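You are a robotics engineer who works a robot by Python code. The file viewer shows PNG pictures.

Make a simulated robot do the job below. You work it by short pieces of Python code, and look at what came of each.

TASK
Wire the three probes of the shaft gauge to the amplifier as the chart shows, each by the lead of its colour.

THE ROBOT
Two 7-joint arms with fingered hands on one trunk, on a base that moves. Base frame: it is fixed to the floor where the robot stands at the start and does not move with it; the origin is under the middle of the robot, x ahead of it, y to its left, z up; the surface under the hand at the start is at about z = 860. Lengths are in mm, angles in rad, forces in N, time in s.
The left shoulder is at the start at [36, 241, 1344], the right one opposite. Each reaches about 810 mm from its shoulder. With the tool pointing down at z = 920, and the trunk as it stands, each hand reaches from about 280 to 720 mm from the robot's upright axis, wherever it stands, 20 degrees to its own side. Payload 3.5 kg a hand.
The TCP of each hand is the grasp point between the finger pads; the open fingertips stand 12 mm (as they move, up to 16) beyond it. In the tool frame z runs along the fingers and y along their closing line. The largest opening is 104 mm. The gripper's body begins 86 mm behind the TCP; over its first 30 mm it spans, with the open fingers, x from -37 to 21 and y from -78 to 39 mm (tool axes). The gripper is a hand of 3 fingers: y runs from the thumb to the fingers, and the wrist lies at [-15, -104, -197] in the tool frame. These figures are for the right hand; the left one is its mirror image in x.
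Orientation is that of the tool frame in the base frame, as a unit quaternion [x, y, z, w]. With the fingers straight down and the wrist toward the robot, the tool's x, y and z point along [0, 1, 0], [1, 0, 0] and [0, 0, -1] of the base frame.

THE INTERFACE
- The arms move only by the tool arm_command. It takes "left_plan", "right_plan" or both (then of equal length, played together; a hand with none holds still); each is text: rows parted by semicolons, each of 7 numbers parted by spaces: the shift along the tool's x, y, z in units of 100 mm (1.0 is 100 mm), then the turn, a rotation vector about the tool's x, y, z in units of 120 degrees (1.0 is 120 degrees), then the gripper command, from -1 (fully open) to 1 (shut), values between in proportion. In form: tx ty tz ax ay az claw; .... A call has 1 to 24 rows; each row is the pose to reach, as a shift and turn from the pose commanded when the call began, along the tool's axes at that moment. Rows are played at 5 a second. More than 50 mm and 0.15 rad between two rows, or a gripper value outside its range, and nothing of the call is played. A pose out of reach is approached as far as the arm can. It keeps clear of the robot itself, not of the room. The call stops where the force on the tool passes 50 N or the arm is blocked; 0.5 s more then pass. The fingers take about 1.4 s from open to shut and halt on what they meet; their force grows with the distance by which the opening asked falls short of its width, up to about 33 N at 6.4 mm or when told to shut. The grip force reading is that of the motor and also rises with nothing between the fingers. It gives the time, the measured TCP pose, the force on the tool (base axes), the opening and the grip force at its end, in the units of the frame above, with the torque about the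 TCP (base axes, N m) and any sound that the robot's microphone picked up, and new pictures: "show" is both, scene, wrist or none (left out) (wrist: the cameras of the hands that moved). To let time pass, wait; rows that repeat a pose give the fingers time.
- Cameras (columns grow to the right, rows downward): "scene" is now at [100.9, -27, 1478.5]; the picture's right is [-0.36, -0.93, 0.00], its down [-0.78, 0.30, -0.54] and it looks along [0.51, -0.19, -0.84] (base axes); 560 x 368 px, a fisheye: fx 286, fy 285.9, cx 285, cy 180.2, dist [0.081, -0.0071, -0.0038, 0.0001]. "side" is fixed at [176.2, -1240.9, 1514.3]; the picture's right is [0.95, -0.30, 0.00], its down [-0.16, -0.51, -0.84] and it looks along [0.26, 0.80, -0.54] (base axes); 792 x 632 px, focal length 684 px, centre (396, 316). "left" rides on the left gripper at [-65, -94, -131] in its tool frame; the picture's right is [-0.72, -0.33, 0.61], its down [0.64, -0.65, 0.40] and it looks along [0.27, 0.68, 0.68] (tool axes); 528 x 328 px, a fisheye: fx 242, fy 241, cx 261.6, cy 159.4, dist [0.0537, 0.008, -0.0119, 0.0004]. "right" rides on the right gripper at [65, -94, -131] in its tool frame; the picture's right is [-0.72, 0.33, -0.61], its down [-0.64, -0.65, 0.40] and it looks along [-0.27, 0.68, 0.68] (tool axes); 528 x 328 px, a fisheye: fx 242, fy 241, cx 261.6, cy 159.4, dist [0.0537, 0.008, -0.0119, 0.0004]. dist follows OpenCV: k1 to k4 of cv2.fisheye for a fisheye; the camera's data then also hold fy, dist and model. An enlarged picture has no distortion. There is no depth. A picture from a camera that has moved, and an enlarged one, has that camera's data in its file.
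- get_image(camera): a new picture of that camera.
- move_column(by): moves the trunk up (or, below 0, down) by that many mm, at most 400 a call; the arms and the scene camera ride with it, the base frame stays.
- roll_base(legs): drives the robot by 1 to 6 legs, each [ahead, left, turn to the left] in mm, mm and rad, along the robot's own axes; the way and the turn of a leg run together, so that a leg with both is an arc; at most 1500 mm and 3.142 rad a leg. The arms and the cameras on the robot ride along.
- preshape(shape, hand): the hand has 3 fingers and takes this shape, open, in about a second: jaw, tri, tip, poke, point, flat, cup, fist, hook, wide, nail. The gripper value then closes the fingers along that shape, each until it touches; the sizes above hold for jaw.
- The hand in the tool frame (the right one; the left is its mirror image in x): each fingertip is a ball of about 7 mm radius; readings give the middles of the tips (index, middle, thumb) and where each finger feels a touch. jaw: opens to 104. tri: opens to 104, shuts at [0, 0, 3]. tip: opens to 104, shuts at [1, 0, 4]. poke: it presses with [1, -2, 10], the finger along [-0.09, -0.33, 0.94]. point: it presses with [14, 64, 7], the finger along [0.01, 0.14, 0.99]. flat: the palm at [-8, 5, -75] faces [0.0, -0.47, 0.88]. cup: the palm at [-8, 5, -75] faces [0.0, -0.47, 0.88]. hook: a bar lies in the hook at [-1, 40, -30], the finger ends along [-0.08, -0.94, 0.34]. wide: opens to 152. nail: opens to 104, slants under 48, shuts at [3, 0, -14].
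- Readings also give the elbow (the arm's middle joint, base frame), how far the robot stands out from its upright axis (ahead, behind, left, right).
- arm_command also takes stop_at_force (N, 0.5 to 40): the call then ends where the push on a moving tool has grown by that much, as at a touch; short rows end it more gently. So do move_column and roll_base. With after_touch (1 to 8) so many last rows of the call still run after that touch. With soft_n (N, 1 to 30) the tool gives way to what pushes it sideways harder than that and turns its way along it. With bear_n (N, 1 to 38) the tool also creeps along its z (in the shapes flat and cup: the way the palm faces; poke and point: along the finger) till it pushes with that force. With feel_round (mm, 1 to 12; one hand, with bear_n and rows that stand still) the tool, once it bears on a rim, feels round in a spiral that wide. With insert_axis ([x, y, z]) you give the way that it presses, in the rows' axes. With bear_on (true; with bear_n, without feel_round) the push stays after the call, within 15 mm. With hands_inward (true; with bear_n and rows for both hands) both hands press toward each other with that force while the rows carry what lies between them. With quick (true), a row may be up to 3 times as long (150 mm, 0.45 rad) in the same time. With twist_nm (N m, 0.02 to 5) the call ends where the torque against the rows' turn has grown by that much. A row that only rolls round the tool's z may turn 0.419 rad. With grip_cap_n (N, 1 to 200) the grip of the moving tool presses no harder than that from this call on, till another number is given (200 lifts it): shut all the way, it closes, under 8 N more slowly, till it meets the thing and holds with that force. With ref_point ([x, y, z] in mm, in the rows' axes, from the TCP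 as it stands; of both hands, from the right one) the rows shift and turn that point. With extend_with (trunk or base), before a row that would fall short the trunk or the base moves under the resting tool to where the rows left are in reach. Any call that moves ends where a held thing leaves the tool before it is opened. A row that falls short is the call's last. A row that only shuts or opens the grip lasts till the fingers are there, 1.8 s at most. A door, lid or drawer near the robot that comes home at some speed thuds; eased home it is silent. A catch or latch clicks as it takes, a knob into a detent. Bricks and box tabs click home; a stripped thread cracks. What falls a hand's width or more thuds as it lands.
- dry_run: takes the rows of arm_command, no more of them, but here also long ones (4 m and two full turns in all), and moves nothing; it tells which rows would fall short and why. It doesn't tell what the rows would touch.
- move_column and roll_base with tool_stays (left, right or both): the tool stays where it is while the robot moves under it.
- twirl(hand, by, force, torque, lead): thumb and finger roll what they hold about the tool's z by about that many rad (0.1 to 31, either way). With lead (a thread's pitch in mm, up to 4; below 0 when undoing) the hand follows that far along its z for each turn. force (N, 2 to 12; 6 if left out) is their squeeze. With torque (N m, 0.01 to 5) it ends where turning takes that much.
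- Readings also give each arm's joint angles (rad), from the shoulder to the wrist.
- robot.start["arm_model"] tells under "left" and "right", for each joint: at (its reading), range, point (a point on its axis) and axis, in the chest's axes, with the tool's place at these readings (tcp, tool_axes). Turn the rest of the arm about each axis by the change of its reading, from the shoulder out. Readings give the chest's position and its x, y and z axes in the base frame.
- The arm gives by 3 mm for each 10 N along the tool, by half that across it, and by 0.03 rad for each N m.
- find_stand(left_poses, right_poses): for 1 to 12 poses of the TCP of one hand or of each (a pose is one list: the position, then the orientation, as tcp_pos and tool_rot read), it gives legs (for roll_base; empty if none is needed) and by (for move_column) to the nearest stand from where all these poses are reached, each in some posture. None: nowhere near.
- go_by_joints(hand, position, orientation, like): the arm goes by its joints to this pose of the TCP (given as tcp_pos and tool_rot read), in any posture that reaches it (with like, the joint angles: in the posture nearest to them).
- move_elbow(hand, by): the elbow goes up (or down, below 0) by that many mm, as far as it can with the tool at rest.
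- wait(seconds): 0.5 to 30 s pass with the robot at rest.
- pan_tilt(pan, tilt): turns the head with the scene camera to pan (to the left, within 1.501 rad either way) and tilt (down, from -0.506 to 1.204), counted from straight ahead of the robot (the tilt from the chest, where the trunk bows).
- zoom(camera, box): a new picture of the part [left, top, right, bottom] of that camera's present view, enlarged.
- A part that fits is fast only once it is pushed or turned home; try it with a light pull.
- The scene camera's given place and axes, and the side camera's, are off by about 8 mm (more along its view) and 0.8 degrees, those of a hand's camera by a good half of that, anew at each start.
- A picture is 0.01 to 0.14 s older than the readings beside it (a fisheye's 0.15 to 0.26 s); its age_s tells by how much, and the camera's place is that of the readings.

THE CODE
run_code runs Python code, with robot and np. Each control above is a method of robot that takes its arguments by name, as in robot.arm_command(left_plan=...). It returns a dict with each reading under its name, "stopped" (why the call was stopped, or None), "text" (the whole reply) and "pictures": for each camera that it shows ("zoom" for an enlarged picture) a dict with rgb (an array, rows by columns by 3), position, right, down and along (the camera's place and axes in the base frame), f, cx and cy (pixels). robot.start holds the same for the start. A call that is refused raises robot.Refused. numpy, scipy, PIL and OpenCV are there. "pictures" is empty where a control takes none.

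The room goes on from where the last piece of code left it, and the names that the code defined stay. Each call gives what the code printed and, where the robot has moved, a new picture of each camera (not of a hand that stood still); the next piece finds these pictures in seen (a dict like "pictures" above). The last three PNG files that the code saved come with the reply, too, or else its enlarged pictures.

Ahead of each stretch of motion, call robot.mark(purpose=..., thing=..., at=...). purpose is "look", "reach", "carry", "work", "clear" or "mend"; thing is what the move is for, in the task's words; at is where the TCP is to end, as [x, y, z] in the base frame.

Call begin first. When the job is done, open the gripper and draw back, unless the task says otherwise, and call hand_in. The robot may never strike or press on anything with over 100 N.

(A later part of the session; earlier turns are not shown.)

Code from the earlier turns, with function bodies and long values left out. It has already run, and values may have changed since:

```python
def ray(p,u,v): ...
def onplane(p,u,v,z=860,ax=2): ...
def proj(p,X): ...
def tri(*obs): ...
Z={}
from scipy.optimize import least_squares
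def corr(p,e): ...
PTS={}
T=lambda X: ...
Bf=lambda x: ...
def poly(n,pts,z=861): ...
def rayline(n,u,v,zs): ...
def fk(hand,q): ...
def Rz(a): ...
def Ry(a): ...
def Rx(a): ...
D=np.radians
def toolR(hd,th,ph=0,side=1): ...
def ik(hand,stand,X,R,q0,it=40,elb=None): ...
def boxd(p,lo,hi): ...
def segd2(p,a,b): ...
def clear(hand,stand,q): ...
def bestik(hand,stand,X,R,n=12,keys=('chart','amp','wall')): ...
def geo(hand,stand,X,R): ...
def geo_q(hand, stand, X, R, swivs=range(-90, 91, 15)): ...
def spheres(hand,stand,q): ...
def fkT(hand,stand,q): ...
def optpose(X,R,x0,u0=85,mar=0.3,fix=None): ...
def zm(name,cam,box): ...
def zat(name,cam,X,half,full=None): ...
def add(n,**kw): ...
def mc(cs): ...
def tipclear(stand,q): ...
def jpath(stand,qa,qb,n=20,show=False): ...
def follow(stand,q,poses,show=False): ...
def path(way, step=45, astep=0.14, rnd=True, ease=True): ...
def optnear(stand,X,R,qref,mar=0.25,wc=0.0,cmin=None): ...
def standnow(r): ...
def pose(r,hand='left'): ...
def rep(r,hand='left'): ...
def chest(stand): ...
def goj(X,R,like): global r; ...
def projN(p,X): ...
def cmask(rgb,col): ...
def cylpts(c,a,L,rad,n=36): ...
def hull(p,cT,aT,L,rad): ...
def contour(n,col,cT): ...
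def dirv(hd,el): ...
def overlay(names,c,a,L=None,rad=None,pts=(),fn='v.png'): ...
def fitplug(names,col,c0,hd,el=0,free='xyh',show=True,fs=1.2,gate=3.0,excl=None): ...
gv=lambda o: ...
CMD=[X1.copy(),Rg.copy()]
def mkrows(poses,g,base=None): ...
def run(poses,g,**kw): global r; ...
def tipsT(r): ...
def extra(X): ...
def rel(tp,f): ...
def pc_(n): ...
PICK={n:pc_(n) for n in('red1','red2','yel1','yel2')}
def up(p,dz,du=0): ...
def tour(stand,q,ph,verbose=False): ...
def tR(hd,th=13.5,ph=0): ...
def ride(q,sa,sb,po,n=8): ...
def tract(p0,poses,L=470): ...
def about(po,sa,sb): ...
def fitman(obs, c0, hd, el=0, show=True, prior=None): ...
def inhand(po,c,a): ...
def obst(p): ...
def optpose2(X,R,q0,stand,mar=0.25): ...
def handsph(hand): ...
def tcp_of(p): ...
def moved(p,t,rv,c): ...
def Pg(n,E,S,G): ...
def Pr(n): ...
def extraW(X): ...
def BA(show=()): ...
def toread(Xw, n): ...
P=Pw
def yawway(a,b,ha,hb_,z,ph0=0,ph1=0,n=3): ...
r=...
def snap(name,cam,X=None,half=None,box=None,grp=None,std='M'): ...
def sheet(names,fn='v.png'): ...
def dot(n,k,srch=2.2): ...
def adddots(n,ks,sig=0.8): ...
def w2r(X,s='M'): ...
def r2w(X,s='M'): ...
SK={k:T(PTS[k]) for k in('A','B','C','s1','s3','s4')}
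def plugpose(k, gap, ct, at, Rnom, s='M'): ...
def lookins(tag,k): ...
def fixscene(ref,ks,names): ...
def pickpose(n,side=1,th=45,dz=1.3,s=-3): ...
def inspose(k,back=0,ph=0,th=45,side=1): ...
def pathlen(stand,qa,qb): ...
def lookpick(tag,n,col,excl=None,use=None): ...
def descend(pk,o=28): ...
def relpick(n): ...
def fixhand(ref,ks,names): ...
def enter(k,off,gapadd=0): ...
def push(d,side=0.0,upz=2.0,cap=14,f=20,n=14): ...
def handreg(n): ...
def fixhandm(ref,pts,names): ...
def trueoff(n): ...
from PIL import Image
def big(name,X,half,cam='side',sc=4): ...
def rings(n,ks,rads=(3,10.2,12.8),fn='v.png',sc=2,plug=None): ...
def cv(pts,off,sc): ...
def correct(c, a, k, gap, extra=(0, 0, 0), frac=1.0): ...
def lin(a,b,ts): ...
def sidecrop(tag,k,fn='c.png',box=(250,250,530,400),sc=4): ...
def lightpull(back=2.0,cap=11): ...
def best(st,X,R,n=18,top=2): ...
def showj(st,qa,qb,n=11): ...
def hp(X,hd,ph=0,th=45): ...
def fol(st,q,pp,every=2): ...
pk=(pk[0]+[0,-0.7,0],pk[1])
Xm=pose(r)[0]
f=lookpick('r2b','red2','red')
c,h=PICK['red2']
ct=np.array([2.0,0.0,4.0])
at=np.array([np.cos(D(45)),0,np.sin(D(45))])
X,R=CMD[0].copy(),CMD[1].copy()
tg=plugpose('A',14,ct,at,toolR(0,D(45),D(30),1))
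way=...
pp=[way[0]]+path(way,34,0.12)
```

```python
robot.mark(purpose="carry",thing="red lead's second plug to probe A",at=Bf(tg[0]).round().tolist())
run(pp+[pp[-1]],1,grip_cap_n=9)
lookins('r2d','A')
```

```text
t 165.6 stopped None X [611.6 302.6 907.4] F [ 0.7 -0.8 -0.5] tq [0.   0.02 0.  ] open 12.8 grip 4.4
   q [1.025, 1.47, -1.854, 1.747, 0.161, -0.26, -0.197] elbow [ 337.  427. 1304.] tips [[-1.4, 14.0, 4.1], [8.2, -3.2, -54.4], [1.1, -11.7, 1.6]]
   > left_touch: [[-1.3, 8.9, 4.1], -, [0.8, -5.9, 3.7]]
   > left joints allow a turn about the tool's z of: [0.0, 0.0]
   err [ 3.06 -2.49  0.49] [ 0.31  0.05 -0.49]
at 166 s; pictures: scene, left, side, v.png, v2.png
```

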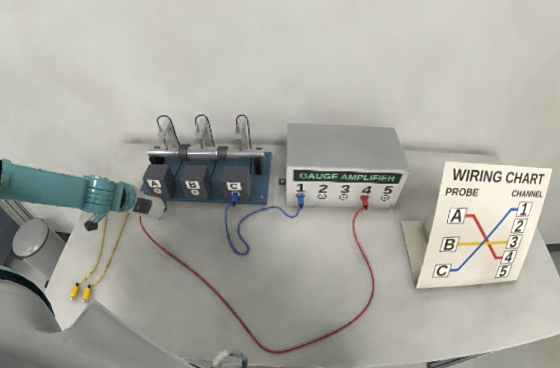

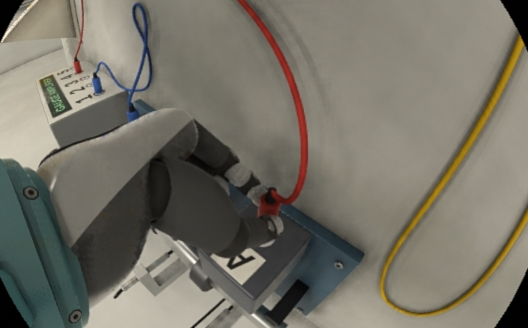

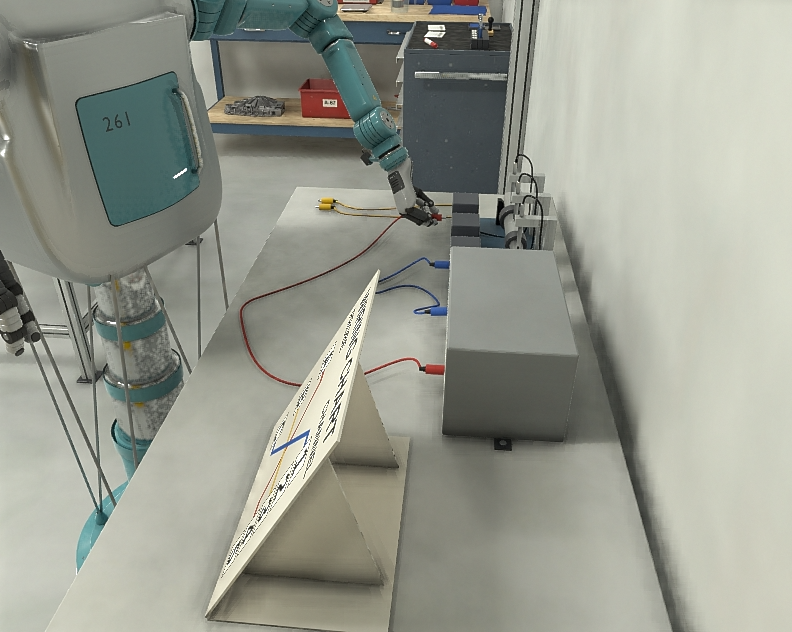

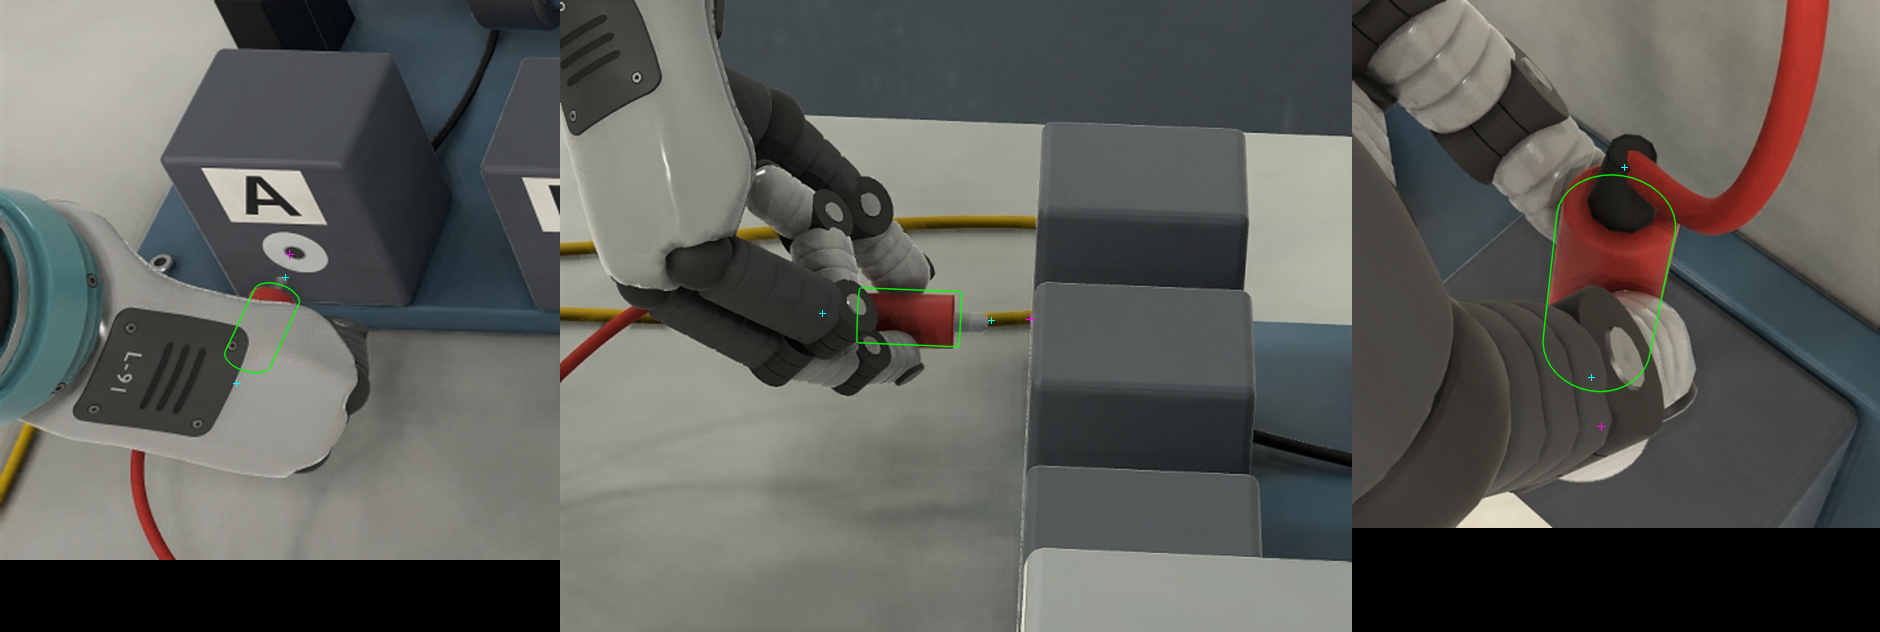

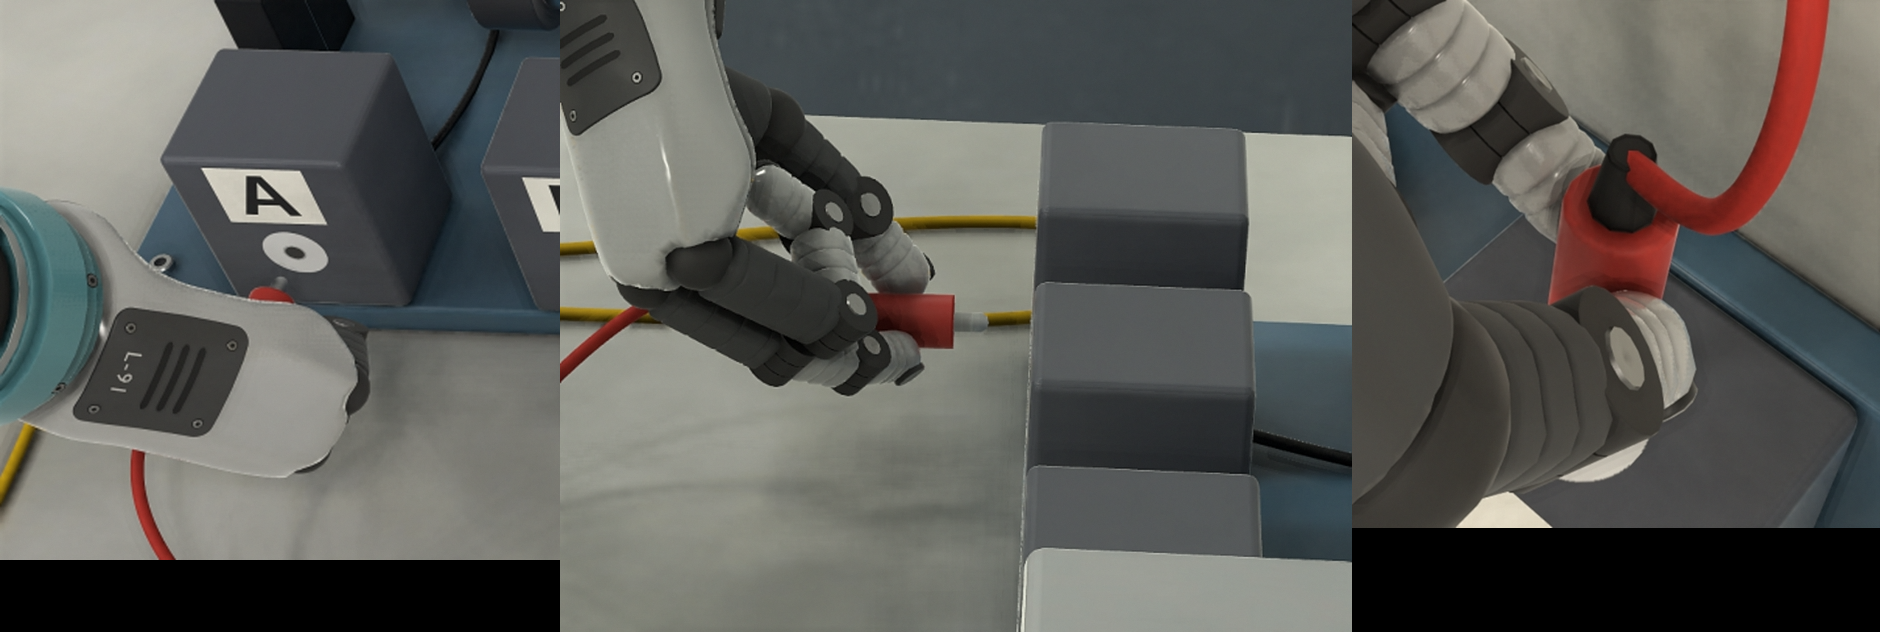

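```python
def crop(n,box,sc,fn):
    im=Z[n]['rgb'][box[1]:box[3],box[0]:box[2]];Image.fromarray(im).resize((im.shape[1]*sc,im.shape[0]*sc),Image.BICUBIC).save(fn)
fixscene('mr2d',['A'],['mr2d'])
crop('mr2d',(220,220,350,330),8,'v.png');crop('sider2d',(290,270,500,370),6,'v2.png');crop('lr2d_p',(160,100,400,340),4,'v3.png')
for n in ('yel1','yel2'):
    snap('m_'+n,'scene',PICK[n][0],26);snap('side_'+n,'side',PICK[n][0],30)
    f=fitplug(['m_'+n],'yellow',PICK[n][0],PICK[n][1],show=False)
    f=fitplug(['side_'+n],'yellow',PICK[n][0],PICK[n][1],show=False)
    f=fitplug(['m_'+n,'side_'+n],'yellow',PICK[n][0],PICK[n][1],show=False)
```

```text
scene residuals [[0.0, -0.0]]
fit [350.72, 458.34, 868.13] hd,el [181.3   0. ] L,r [28.0, 7.5] med 0.32 241
fit [349.09, 459.44, 868.13] hd,el [185.9   0. ] L,r [28.0, 7.5] med 0.88 277
fit [349.35, 458.61, 868.13] hd,el [184.4   0. ] L,r [28.0, 7.5] med 1.05 433
fit [351.74, 419.88, 868.17] hd,el [181.5   0. ] L,r [28.0, 7.5] med 0.73 255
fit [349.85, 422.1, 868.17] hd,el [186.2   0. ] L,r [28.0, 7.5] med 0.68 280
fit [350.14, 420.64, 868.17] hd,el [187.1   0. ] L,r [28.0, 7.5] med 1.26 332
at 166 s; pictures: v.png, v2.png, v3.png
```

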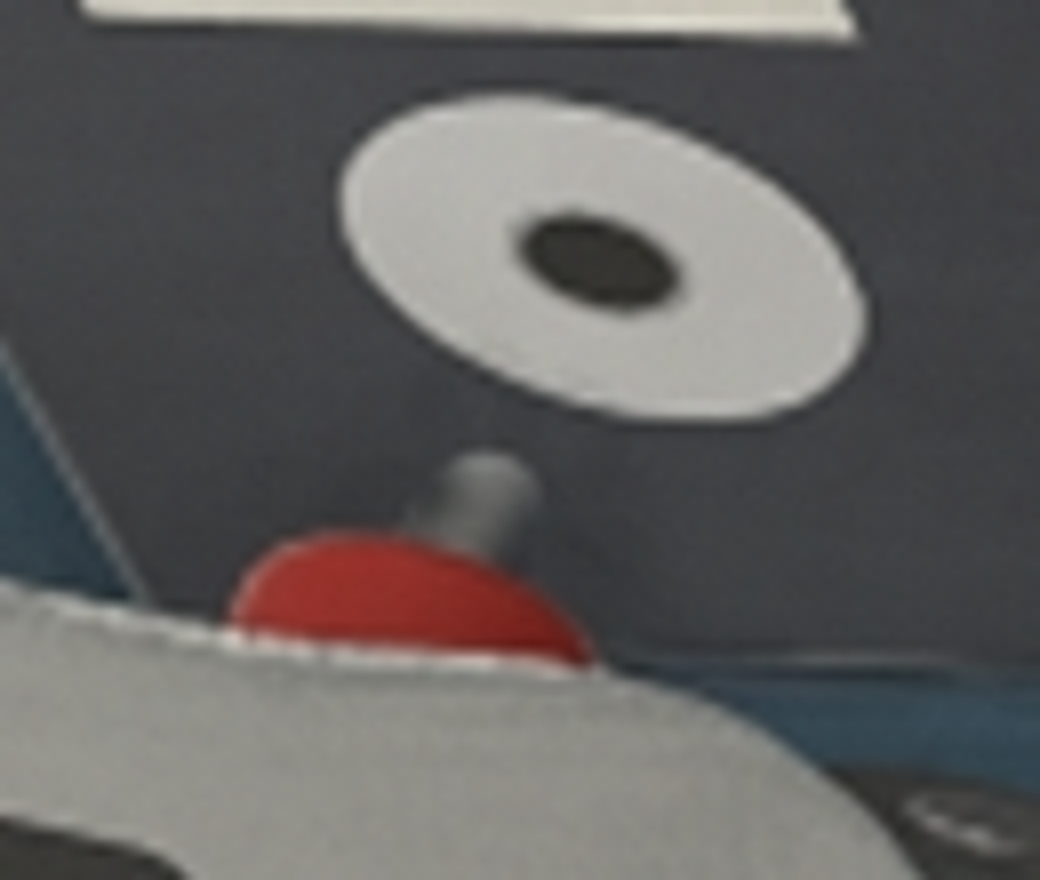

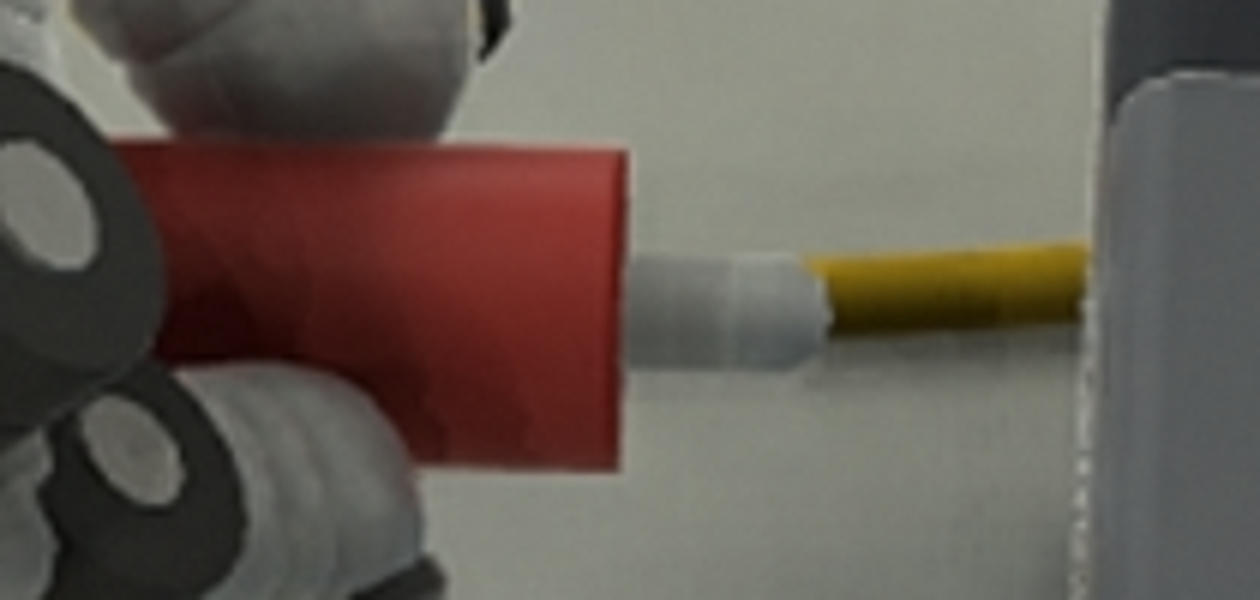

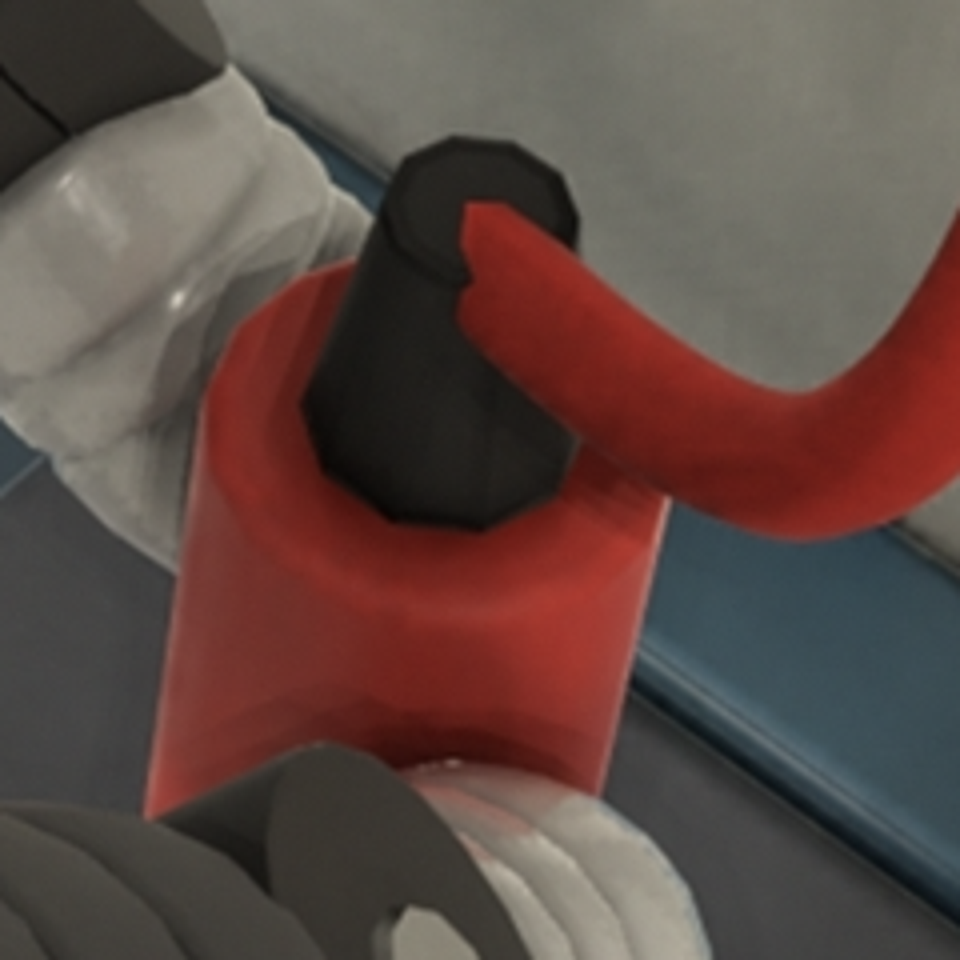

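```python
obs={'mr2d':dict(sil=cv([(228,620),(262,560),(340,528),(450,548),(540,595),(595,660)],(220,220),8)),
     'sider2d':dict(sil=cv([(110,139),(350,144),(600,150),(430,464),(605,471),(629,210),(622,420)],(290,270),6),tip=cv([(833,316)],(290,270),6)[0]),
     'lr2d_p':dict(sil=cv([(143,810),(175,580),(202,400),(235,330),(300,275),(350,258),(602,790),(640,640),(668,505)],(160,100),4),end=cv([(482,210)],(160,100),4)[0],w=0.3)}
X,R=pose(r)
c,a=fitman(obs,r2w(X+R@ct),0,0)
print('tip off',c+a*22.3-SK['A'],'pred',r2w(X+R@ct)+R@at*22.3-SK['A'])
print('tips',[r2w(t).round(1) for t in tipsT(r)[[0,2]]])
o2={k:dict(v) for k,v in obs.items()};o2['lr2d_p']['w']=1.0
c2,a2=fitman(o2,c,0,0,show=False);print('tip off',c2+a2*22.3-SK['A'])
snap('side_C','side',SK['C']+[-20,0,0],40);overlay(['side_C'],SK['C']-[14.3,0,0],np.array([1.,0,0]),fn='v2.png')
```

```text
fit [615.22 302.44 904.45] hd,el [ 7.7 -1.9] rms 0.51
tip off [-12.67   2.24  -1.96] pred [-10.94  -2.68   0.47]
tips [array([614.3, 289.9, 897. ]), array([614.5, 310.3, 913. ])]
fit [615.03 301.14 905.12] hd,el [2.1 0.3] rms 0.84
tip off [-12.66  -1.25  -0.44]
at 166 s; pictures: v.png, v2.png
```

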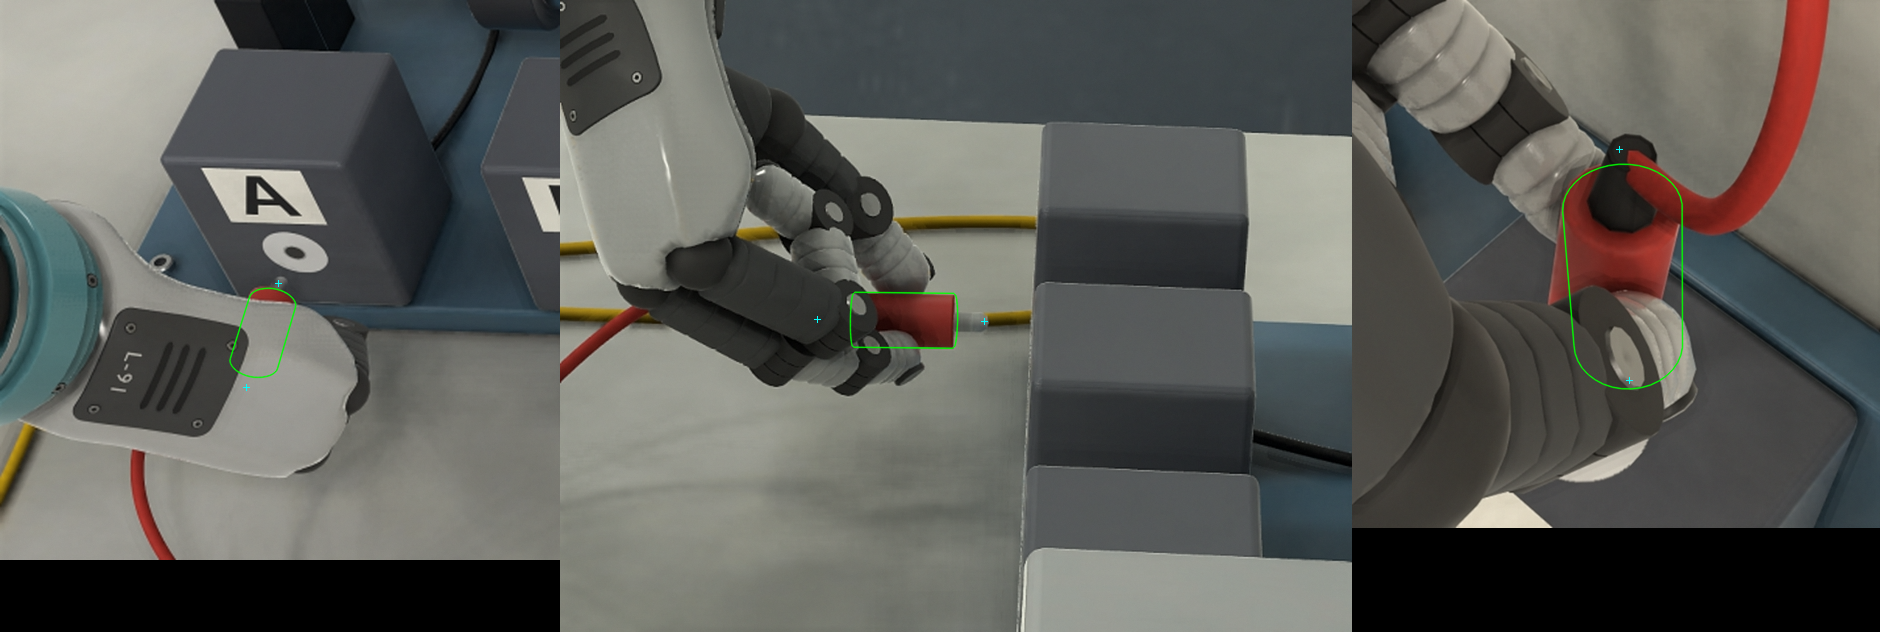

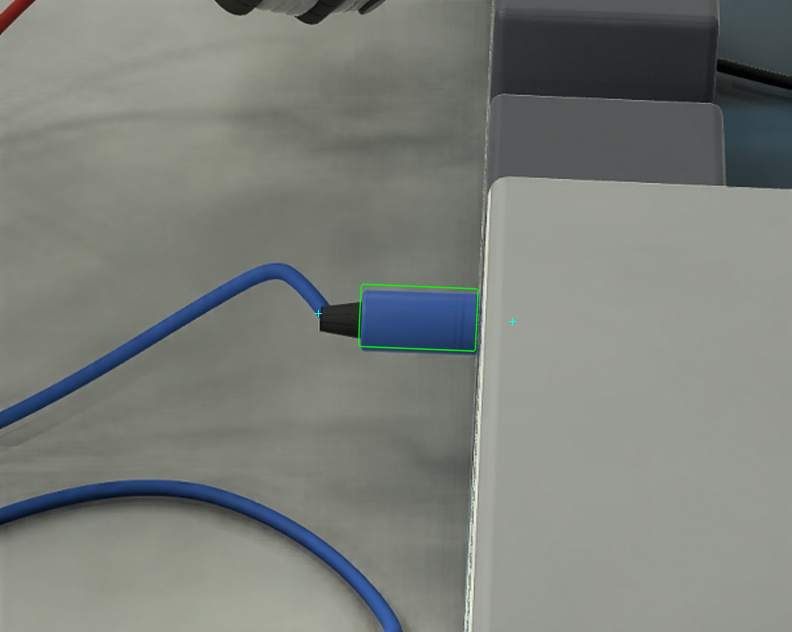

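```python
snap('lr2d_w','left',box=[195,170,355,328],grp='lr2d')
crop('lr2d_w',(0,0,528,528),2,'v.png');crop('mr2d',(150,140,350,290),6,'v2.png')
print(proj(P('lr2d_w'),PTS['screwFL']),proj(P('mr2d'),PTS['screwFL']))
```

```text
[457.68 291.49] [159.72 263.07]
at 166 s; pictures: v.png, v2.png
```

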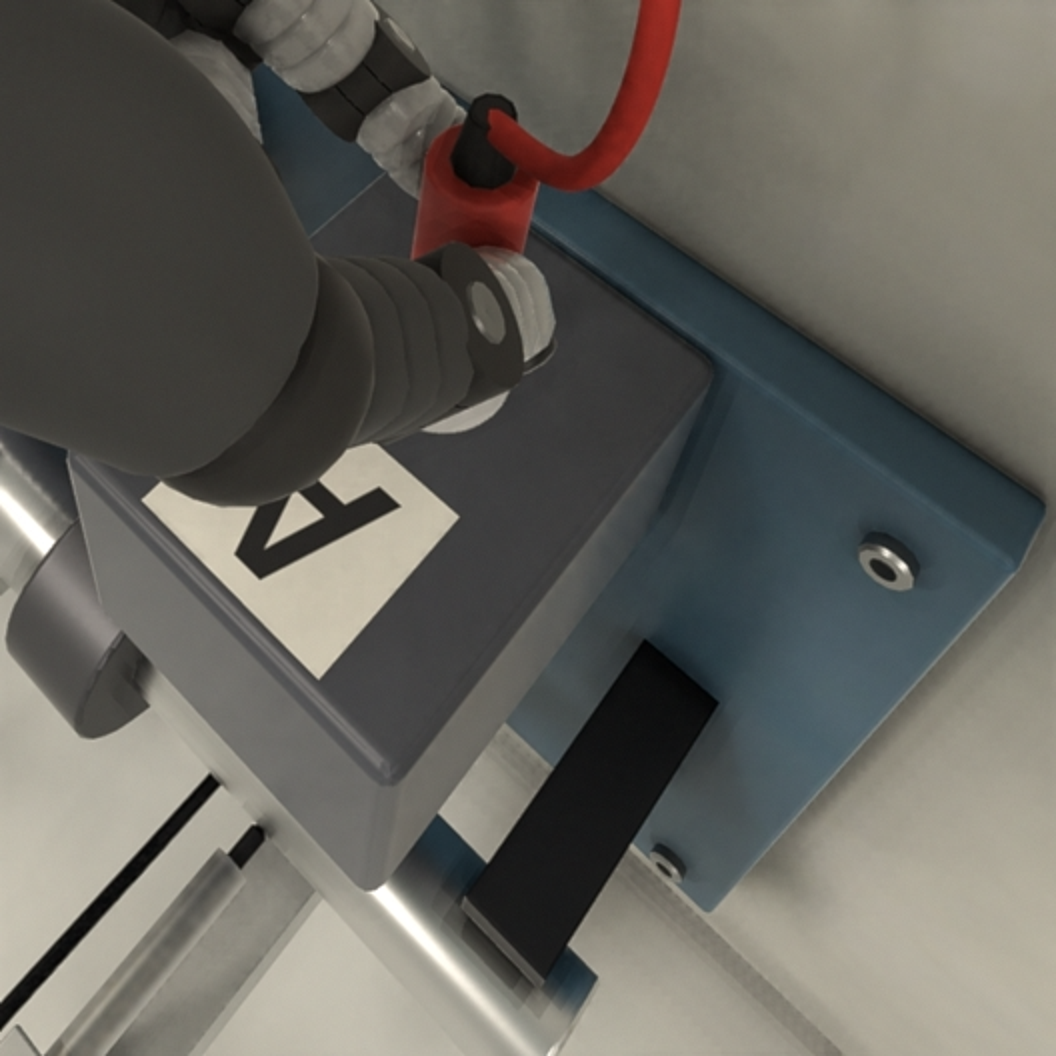

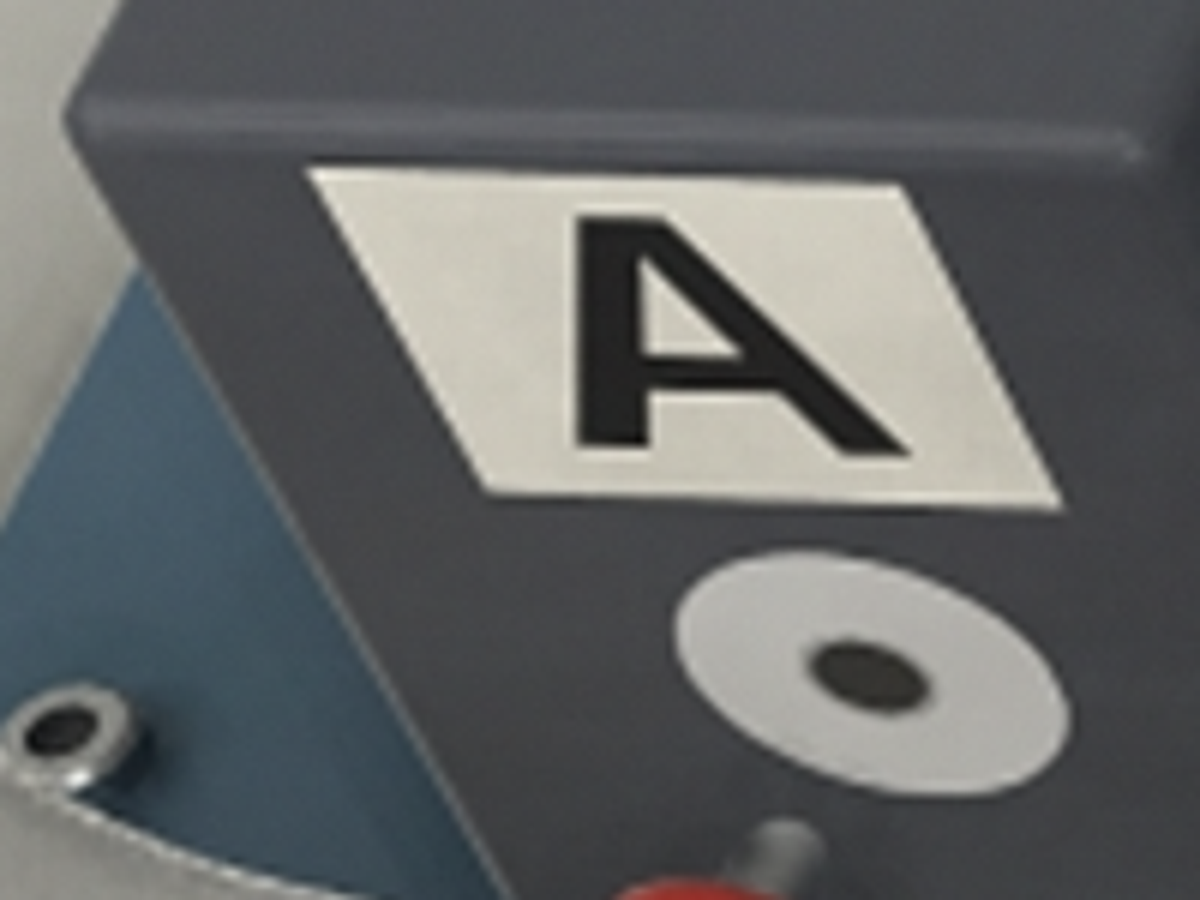

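```python
def onface(n,uv,u):
    o,d=ray(P(n),*uv);o,d=T(o),T(d);return o+d*(u-o[0])/d[0]
for k,uv in zip(('aTL','aTR','aBR','aBL'),cv([(303,166),(902,184),(1066,511),(486,491)],(150,140),6)):
    p=onface('mr2d',uv,SK['A'][0]);PTS[k]=Bf(p);print(k,(p-SK['A']).round(1))
def reghand(ref,pts,names):
    # full translation fit
    p=P(ref)
    def res(t):
        q=dict(p);q['position']=p['position']+t
        return np.r_[np.concatenate([proj(q,PTS[k])-np.array(uv) for k,uv in pts.items()]),0.4*t]
    s=least_squares(res,np.zeros(3));t=s.x
    for n in set(names)|{ref}: Z[n]=moved(Z[n],t,np.zeros(3),Z[n]['position'])
    print('hand fix',T(t).round(1),s.fun[:-3].round(1))
reghand('lr2d_w',dict(zip(('aTL','aTR','aBL','screwFL'),cv([(319,679),(141,500),(460,517),(883,569)],(0,0),2))),['lr2d_p'])
c,a=fitman(o2,c2,0,0);print('tip off',c+a*22.3-SK['A'],trueoff('lr2d_p'))
rings('lr2d_w',['A'],rads=(3,10),plug=(c,a),fn='v2.png')
```

```text
aTL [ 0.  17.  44.4]
aTR [ -0.  -17.2  44.1]
aBR [  0.  -17.1  15.8]
aBL [ 0.  16.9 16.2]
hand fix [-2.1  4.4  0.2] [-0.8 -0.   1.2  0.1 -1.3  0.2  1.2 -0.3]
fit [615.65 303.95 903.74] hd,el [0.4 1.6] rms 0.35
tip off [-12.03   0.89  -1.3 ] [-1.18  2.16  0.19]
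at 166 s; pictures: v.png, v2.png
```

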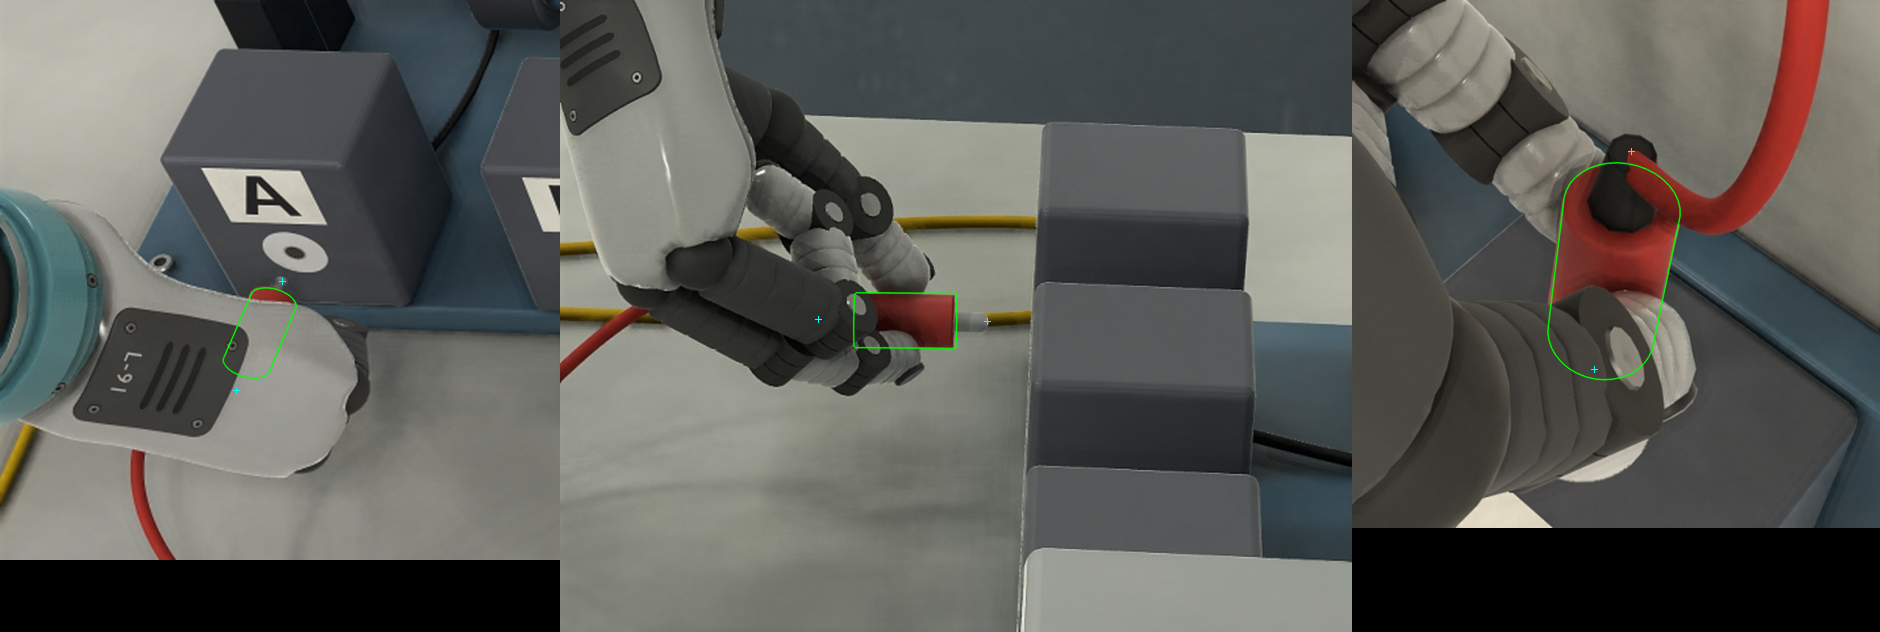

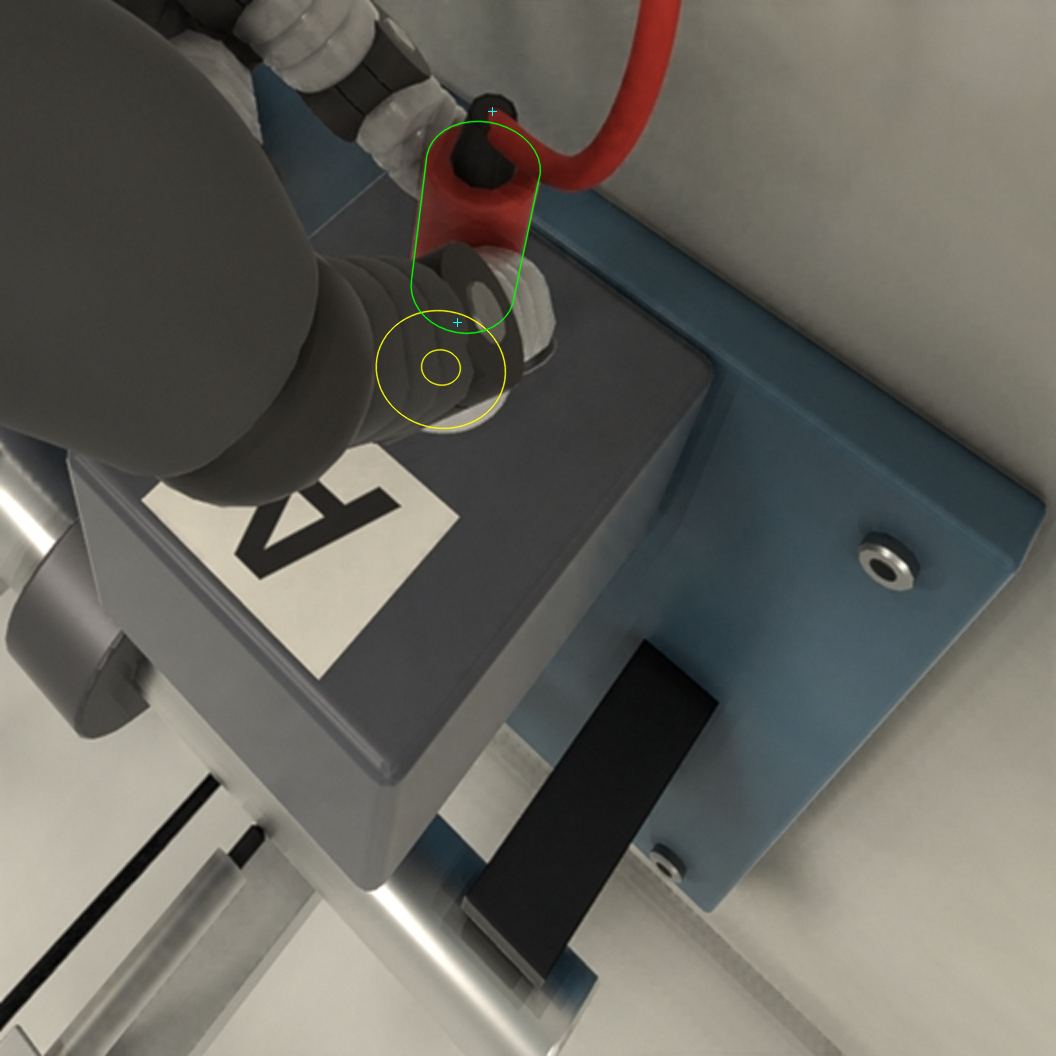

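```python
X,R=pose(r);offw=c+a*22.3-(X+R@(ct+at*22.3))
ct,at=inhand((X,R),c-np.array([-1.18,2.16,0.19]),a);offw=np.array([-1.18,2.16,0.19])
tg=correct(c,a,'A',3.5,extra=np.array([0,-0.5,0]),frac=0.8);print(tg[0]-CMD[0])
run(lin(CMD,tg,(.25,.6,.9,1,1)),1,grip_cap_n=9)
X,R=pose(r);print('tip off by readings',X+offw+R@(ct+at*22.3)-SK['A'])
lookins('r2e','A');snap('lr2e_w','left',box=[195,170,355,328],grp='lr2e')
crop('lr2e_w',(0,0,528,528),2,'v.png');crop('mr2e',(220,220,350,330),8,'v2.png');crop('sider2e',(290,270,500,370),6,'v3.png')
```

```text
in hand [1.59 2.57 5.76] pitch 44.0 yaw -1.6
[ 8.59 -1.26  1.89]
t 166.8 stopped None X [618.5 304.  909.1] F [-0.1 -0.8 -0.9] tq [-0.04  0.    0.02] open 12.5 grip 4.0
   q [1.11, 1.457, -1.916, 1.714, 0.365, -0.236, -0.386] elbow [ 340.  429. 1305.] tips [[-1.4, 14.0, 4.1], [8.2, -3.2, -54.4], [0.5, -11.7, 1.9]]
   > left_touch: [[-1.1, 8.3, 3.9], -, [-0.6, -6.1, 3.9]]
   > left joints allow a turn about the tool's z of: [0.0, 0.0]
   err [1.33 0.24 0.3 ] [ 0.05  0.05 -0.46]
tip off by readings [-5.26  2.22 -0.24]
at 167 s; pictures: scene, left, side, v.png, v2.png, v3.png
```

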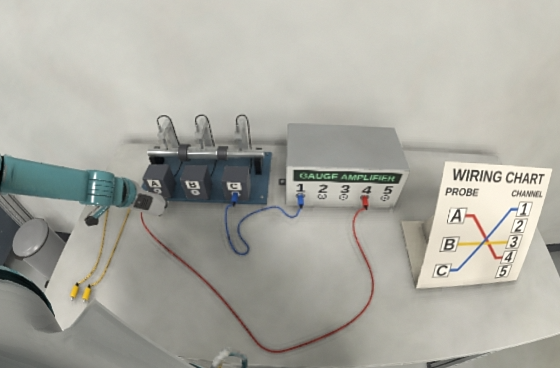

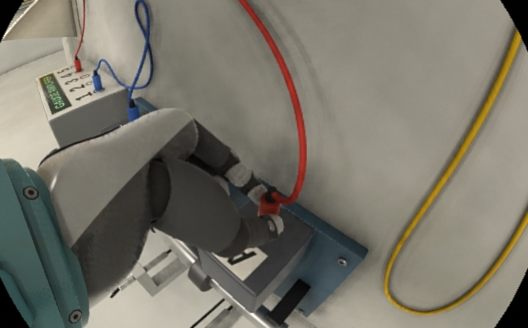

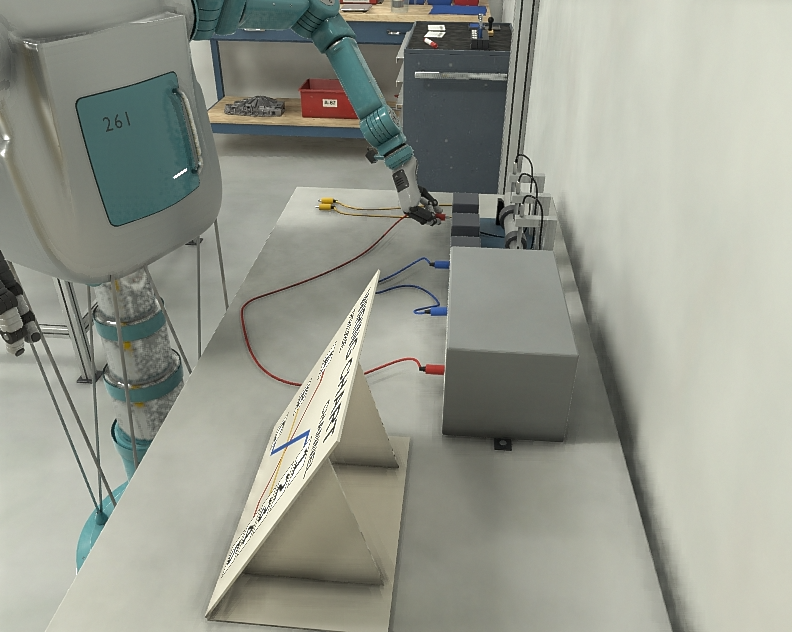

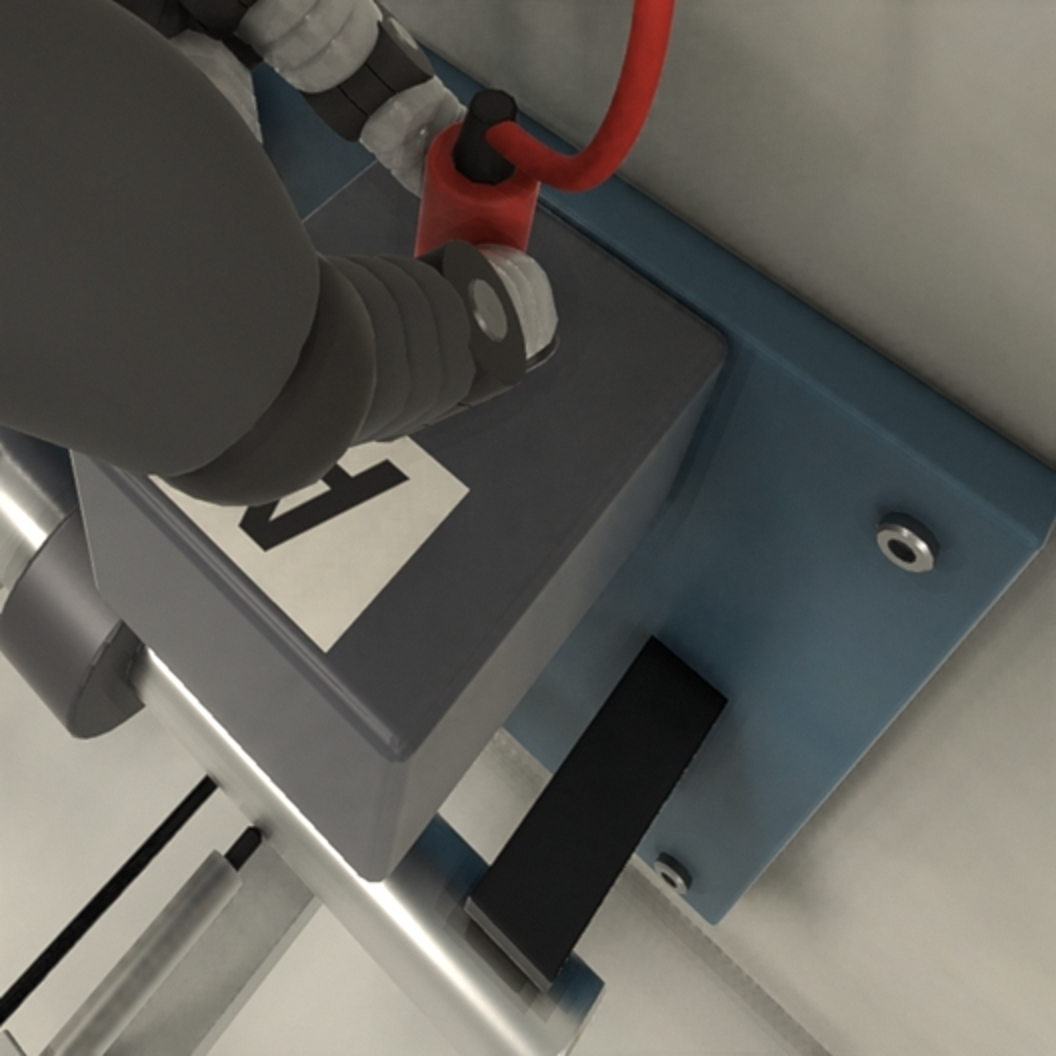

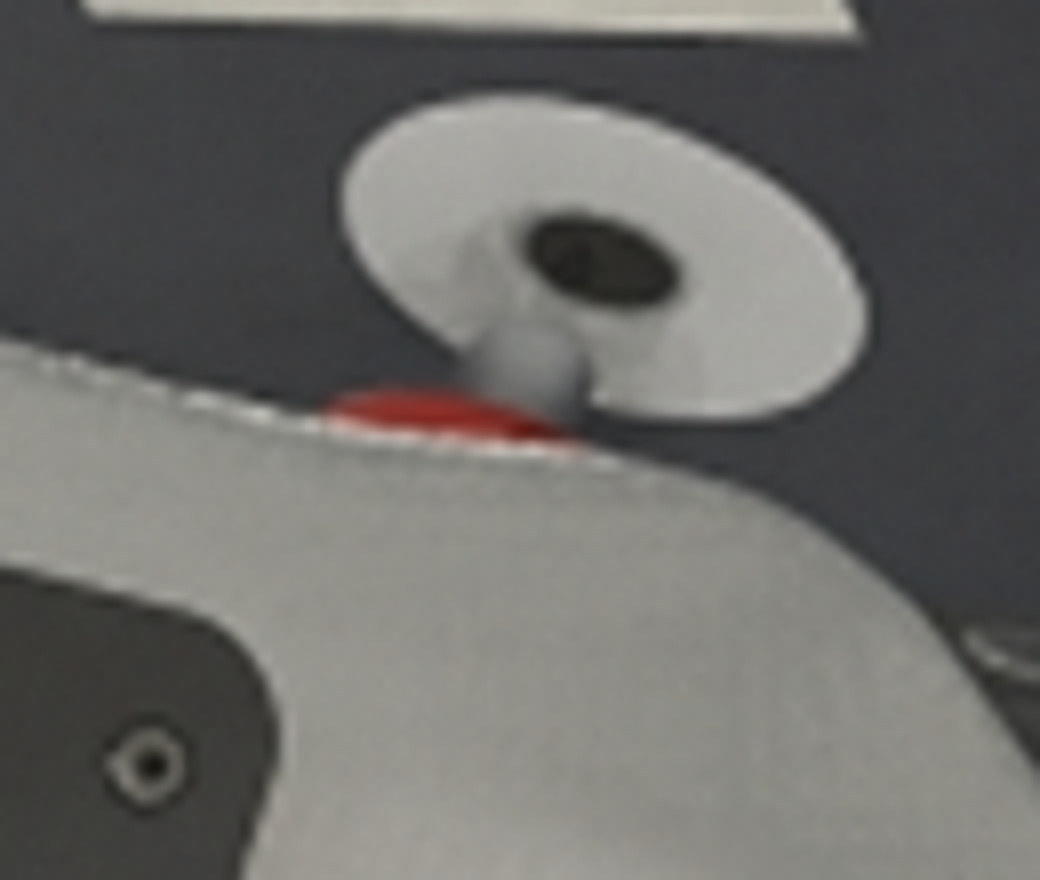

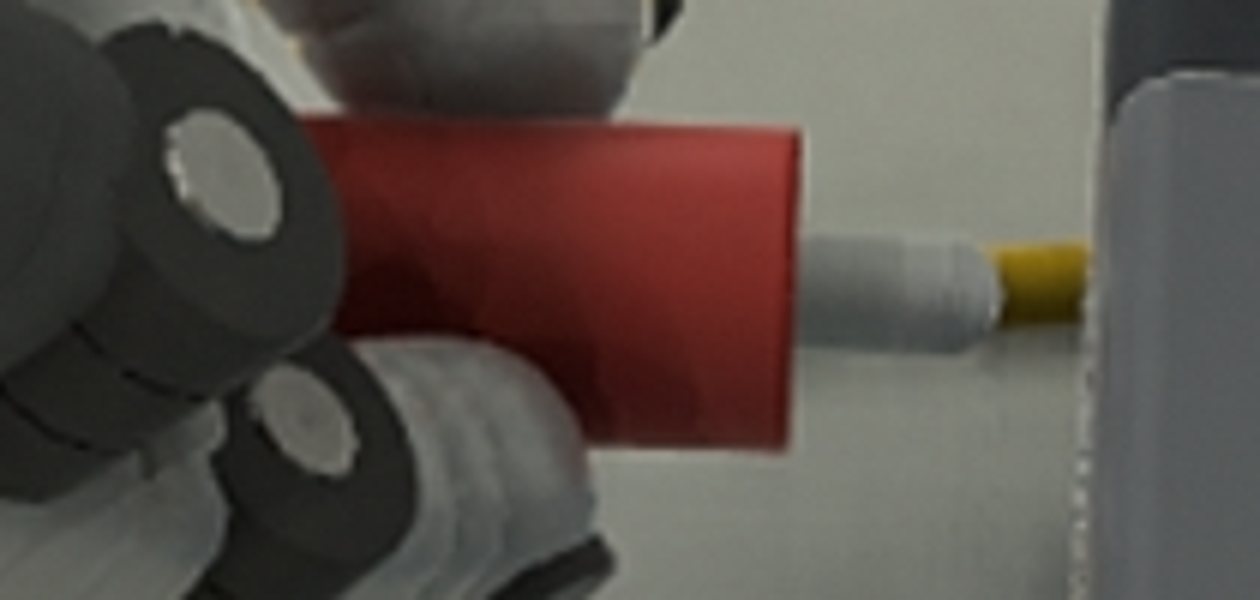

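```python
fixscene('mr2e',['A'],['mr2e'])
reghand('lr2e_w',dict(zip(('aTL','aBL','screwFL'),cv([(327,652),(470,491),(903,550)],(0,0),2))),['lr2e_p'])
obs={'mr2e':dict(sil=cv([(330,410),(390,388),(470,398),(540,420),(585,447)],(220,220),8)),
     'sider2e':dict(sil=cv([(305,114),(550,122),(775,128),(600,445),(775,453),(801,190),(792,400)],(290,270),6),tip=cv([(1003,298)],(290,270),6)[0]),
     'lr2e_w':dict(sil=cv([(415,252),(422,195),(428,155),(443,131),(528,245),(539,188)],(0,0),2),end=cv([(492,107)],(0,0),2)[0])}
c,a=fitman(obs,c+[7,0,1],0,0);print('tip off',c+a*22.3-SK['A'],trueoff('lr2e_p'))
print(proj(P('mr2e'),Bf(c+a*19.7)),cv([(527,372)],(220,220),8))
```

```text
scene residuals [[0.0, -0.0]]
hand fix [-4.3  2.1  0.6] [-0.2  0.1 -0.3  0.   0.6 -0.2]
fit [622.97 303.69 905.  ] hd,el [1.1 1.1] rms 0.32
tip off [-4.71  0.91 -0.27] [-3.29 -0.21  0.61]
[285.33 268.83] [(285.4375, 266.0625)]
at 167 s; pictures: v.png
```

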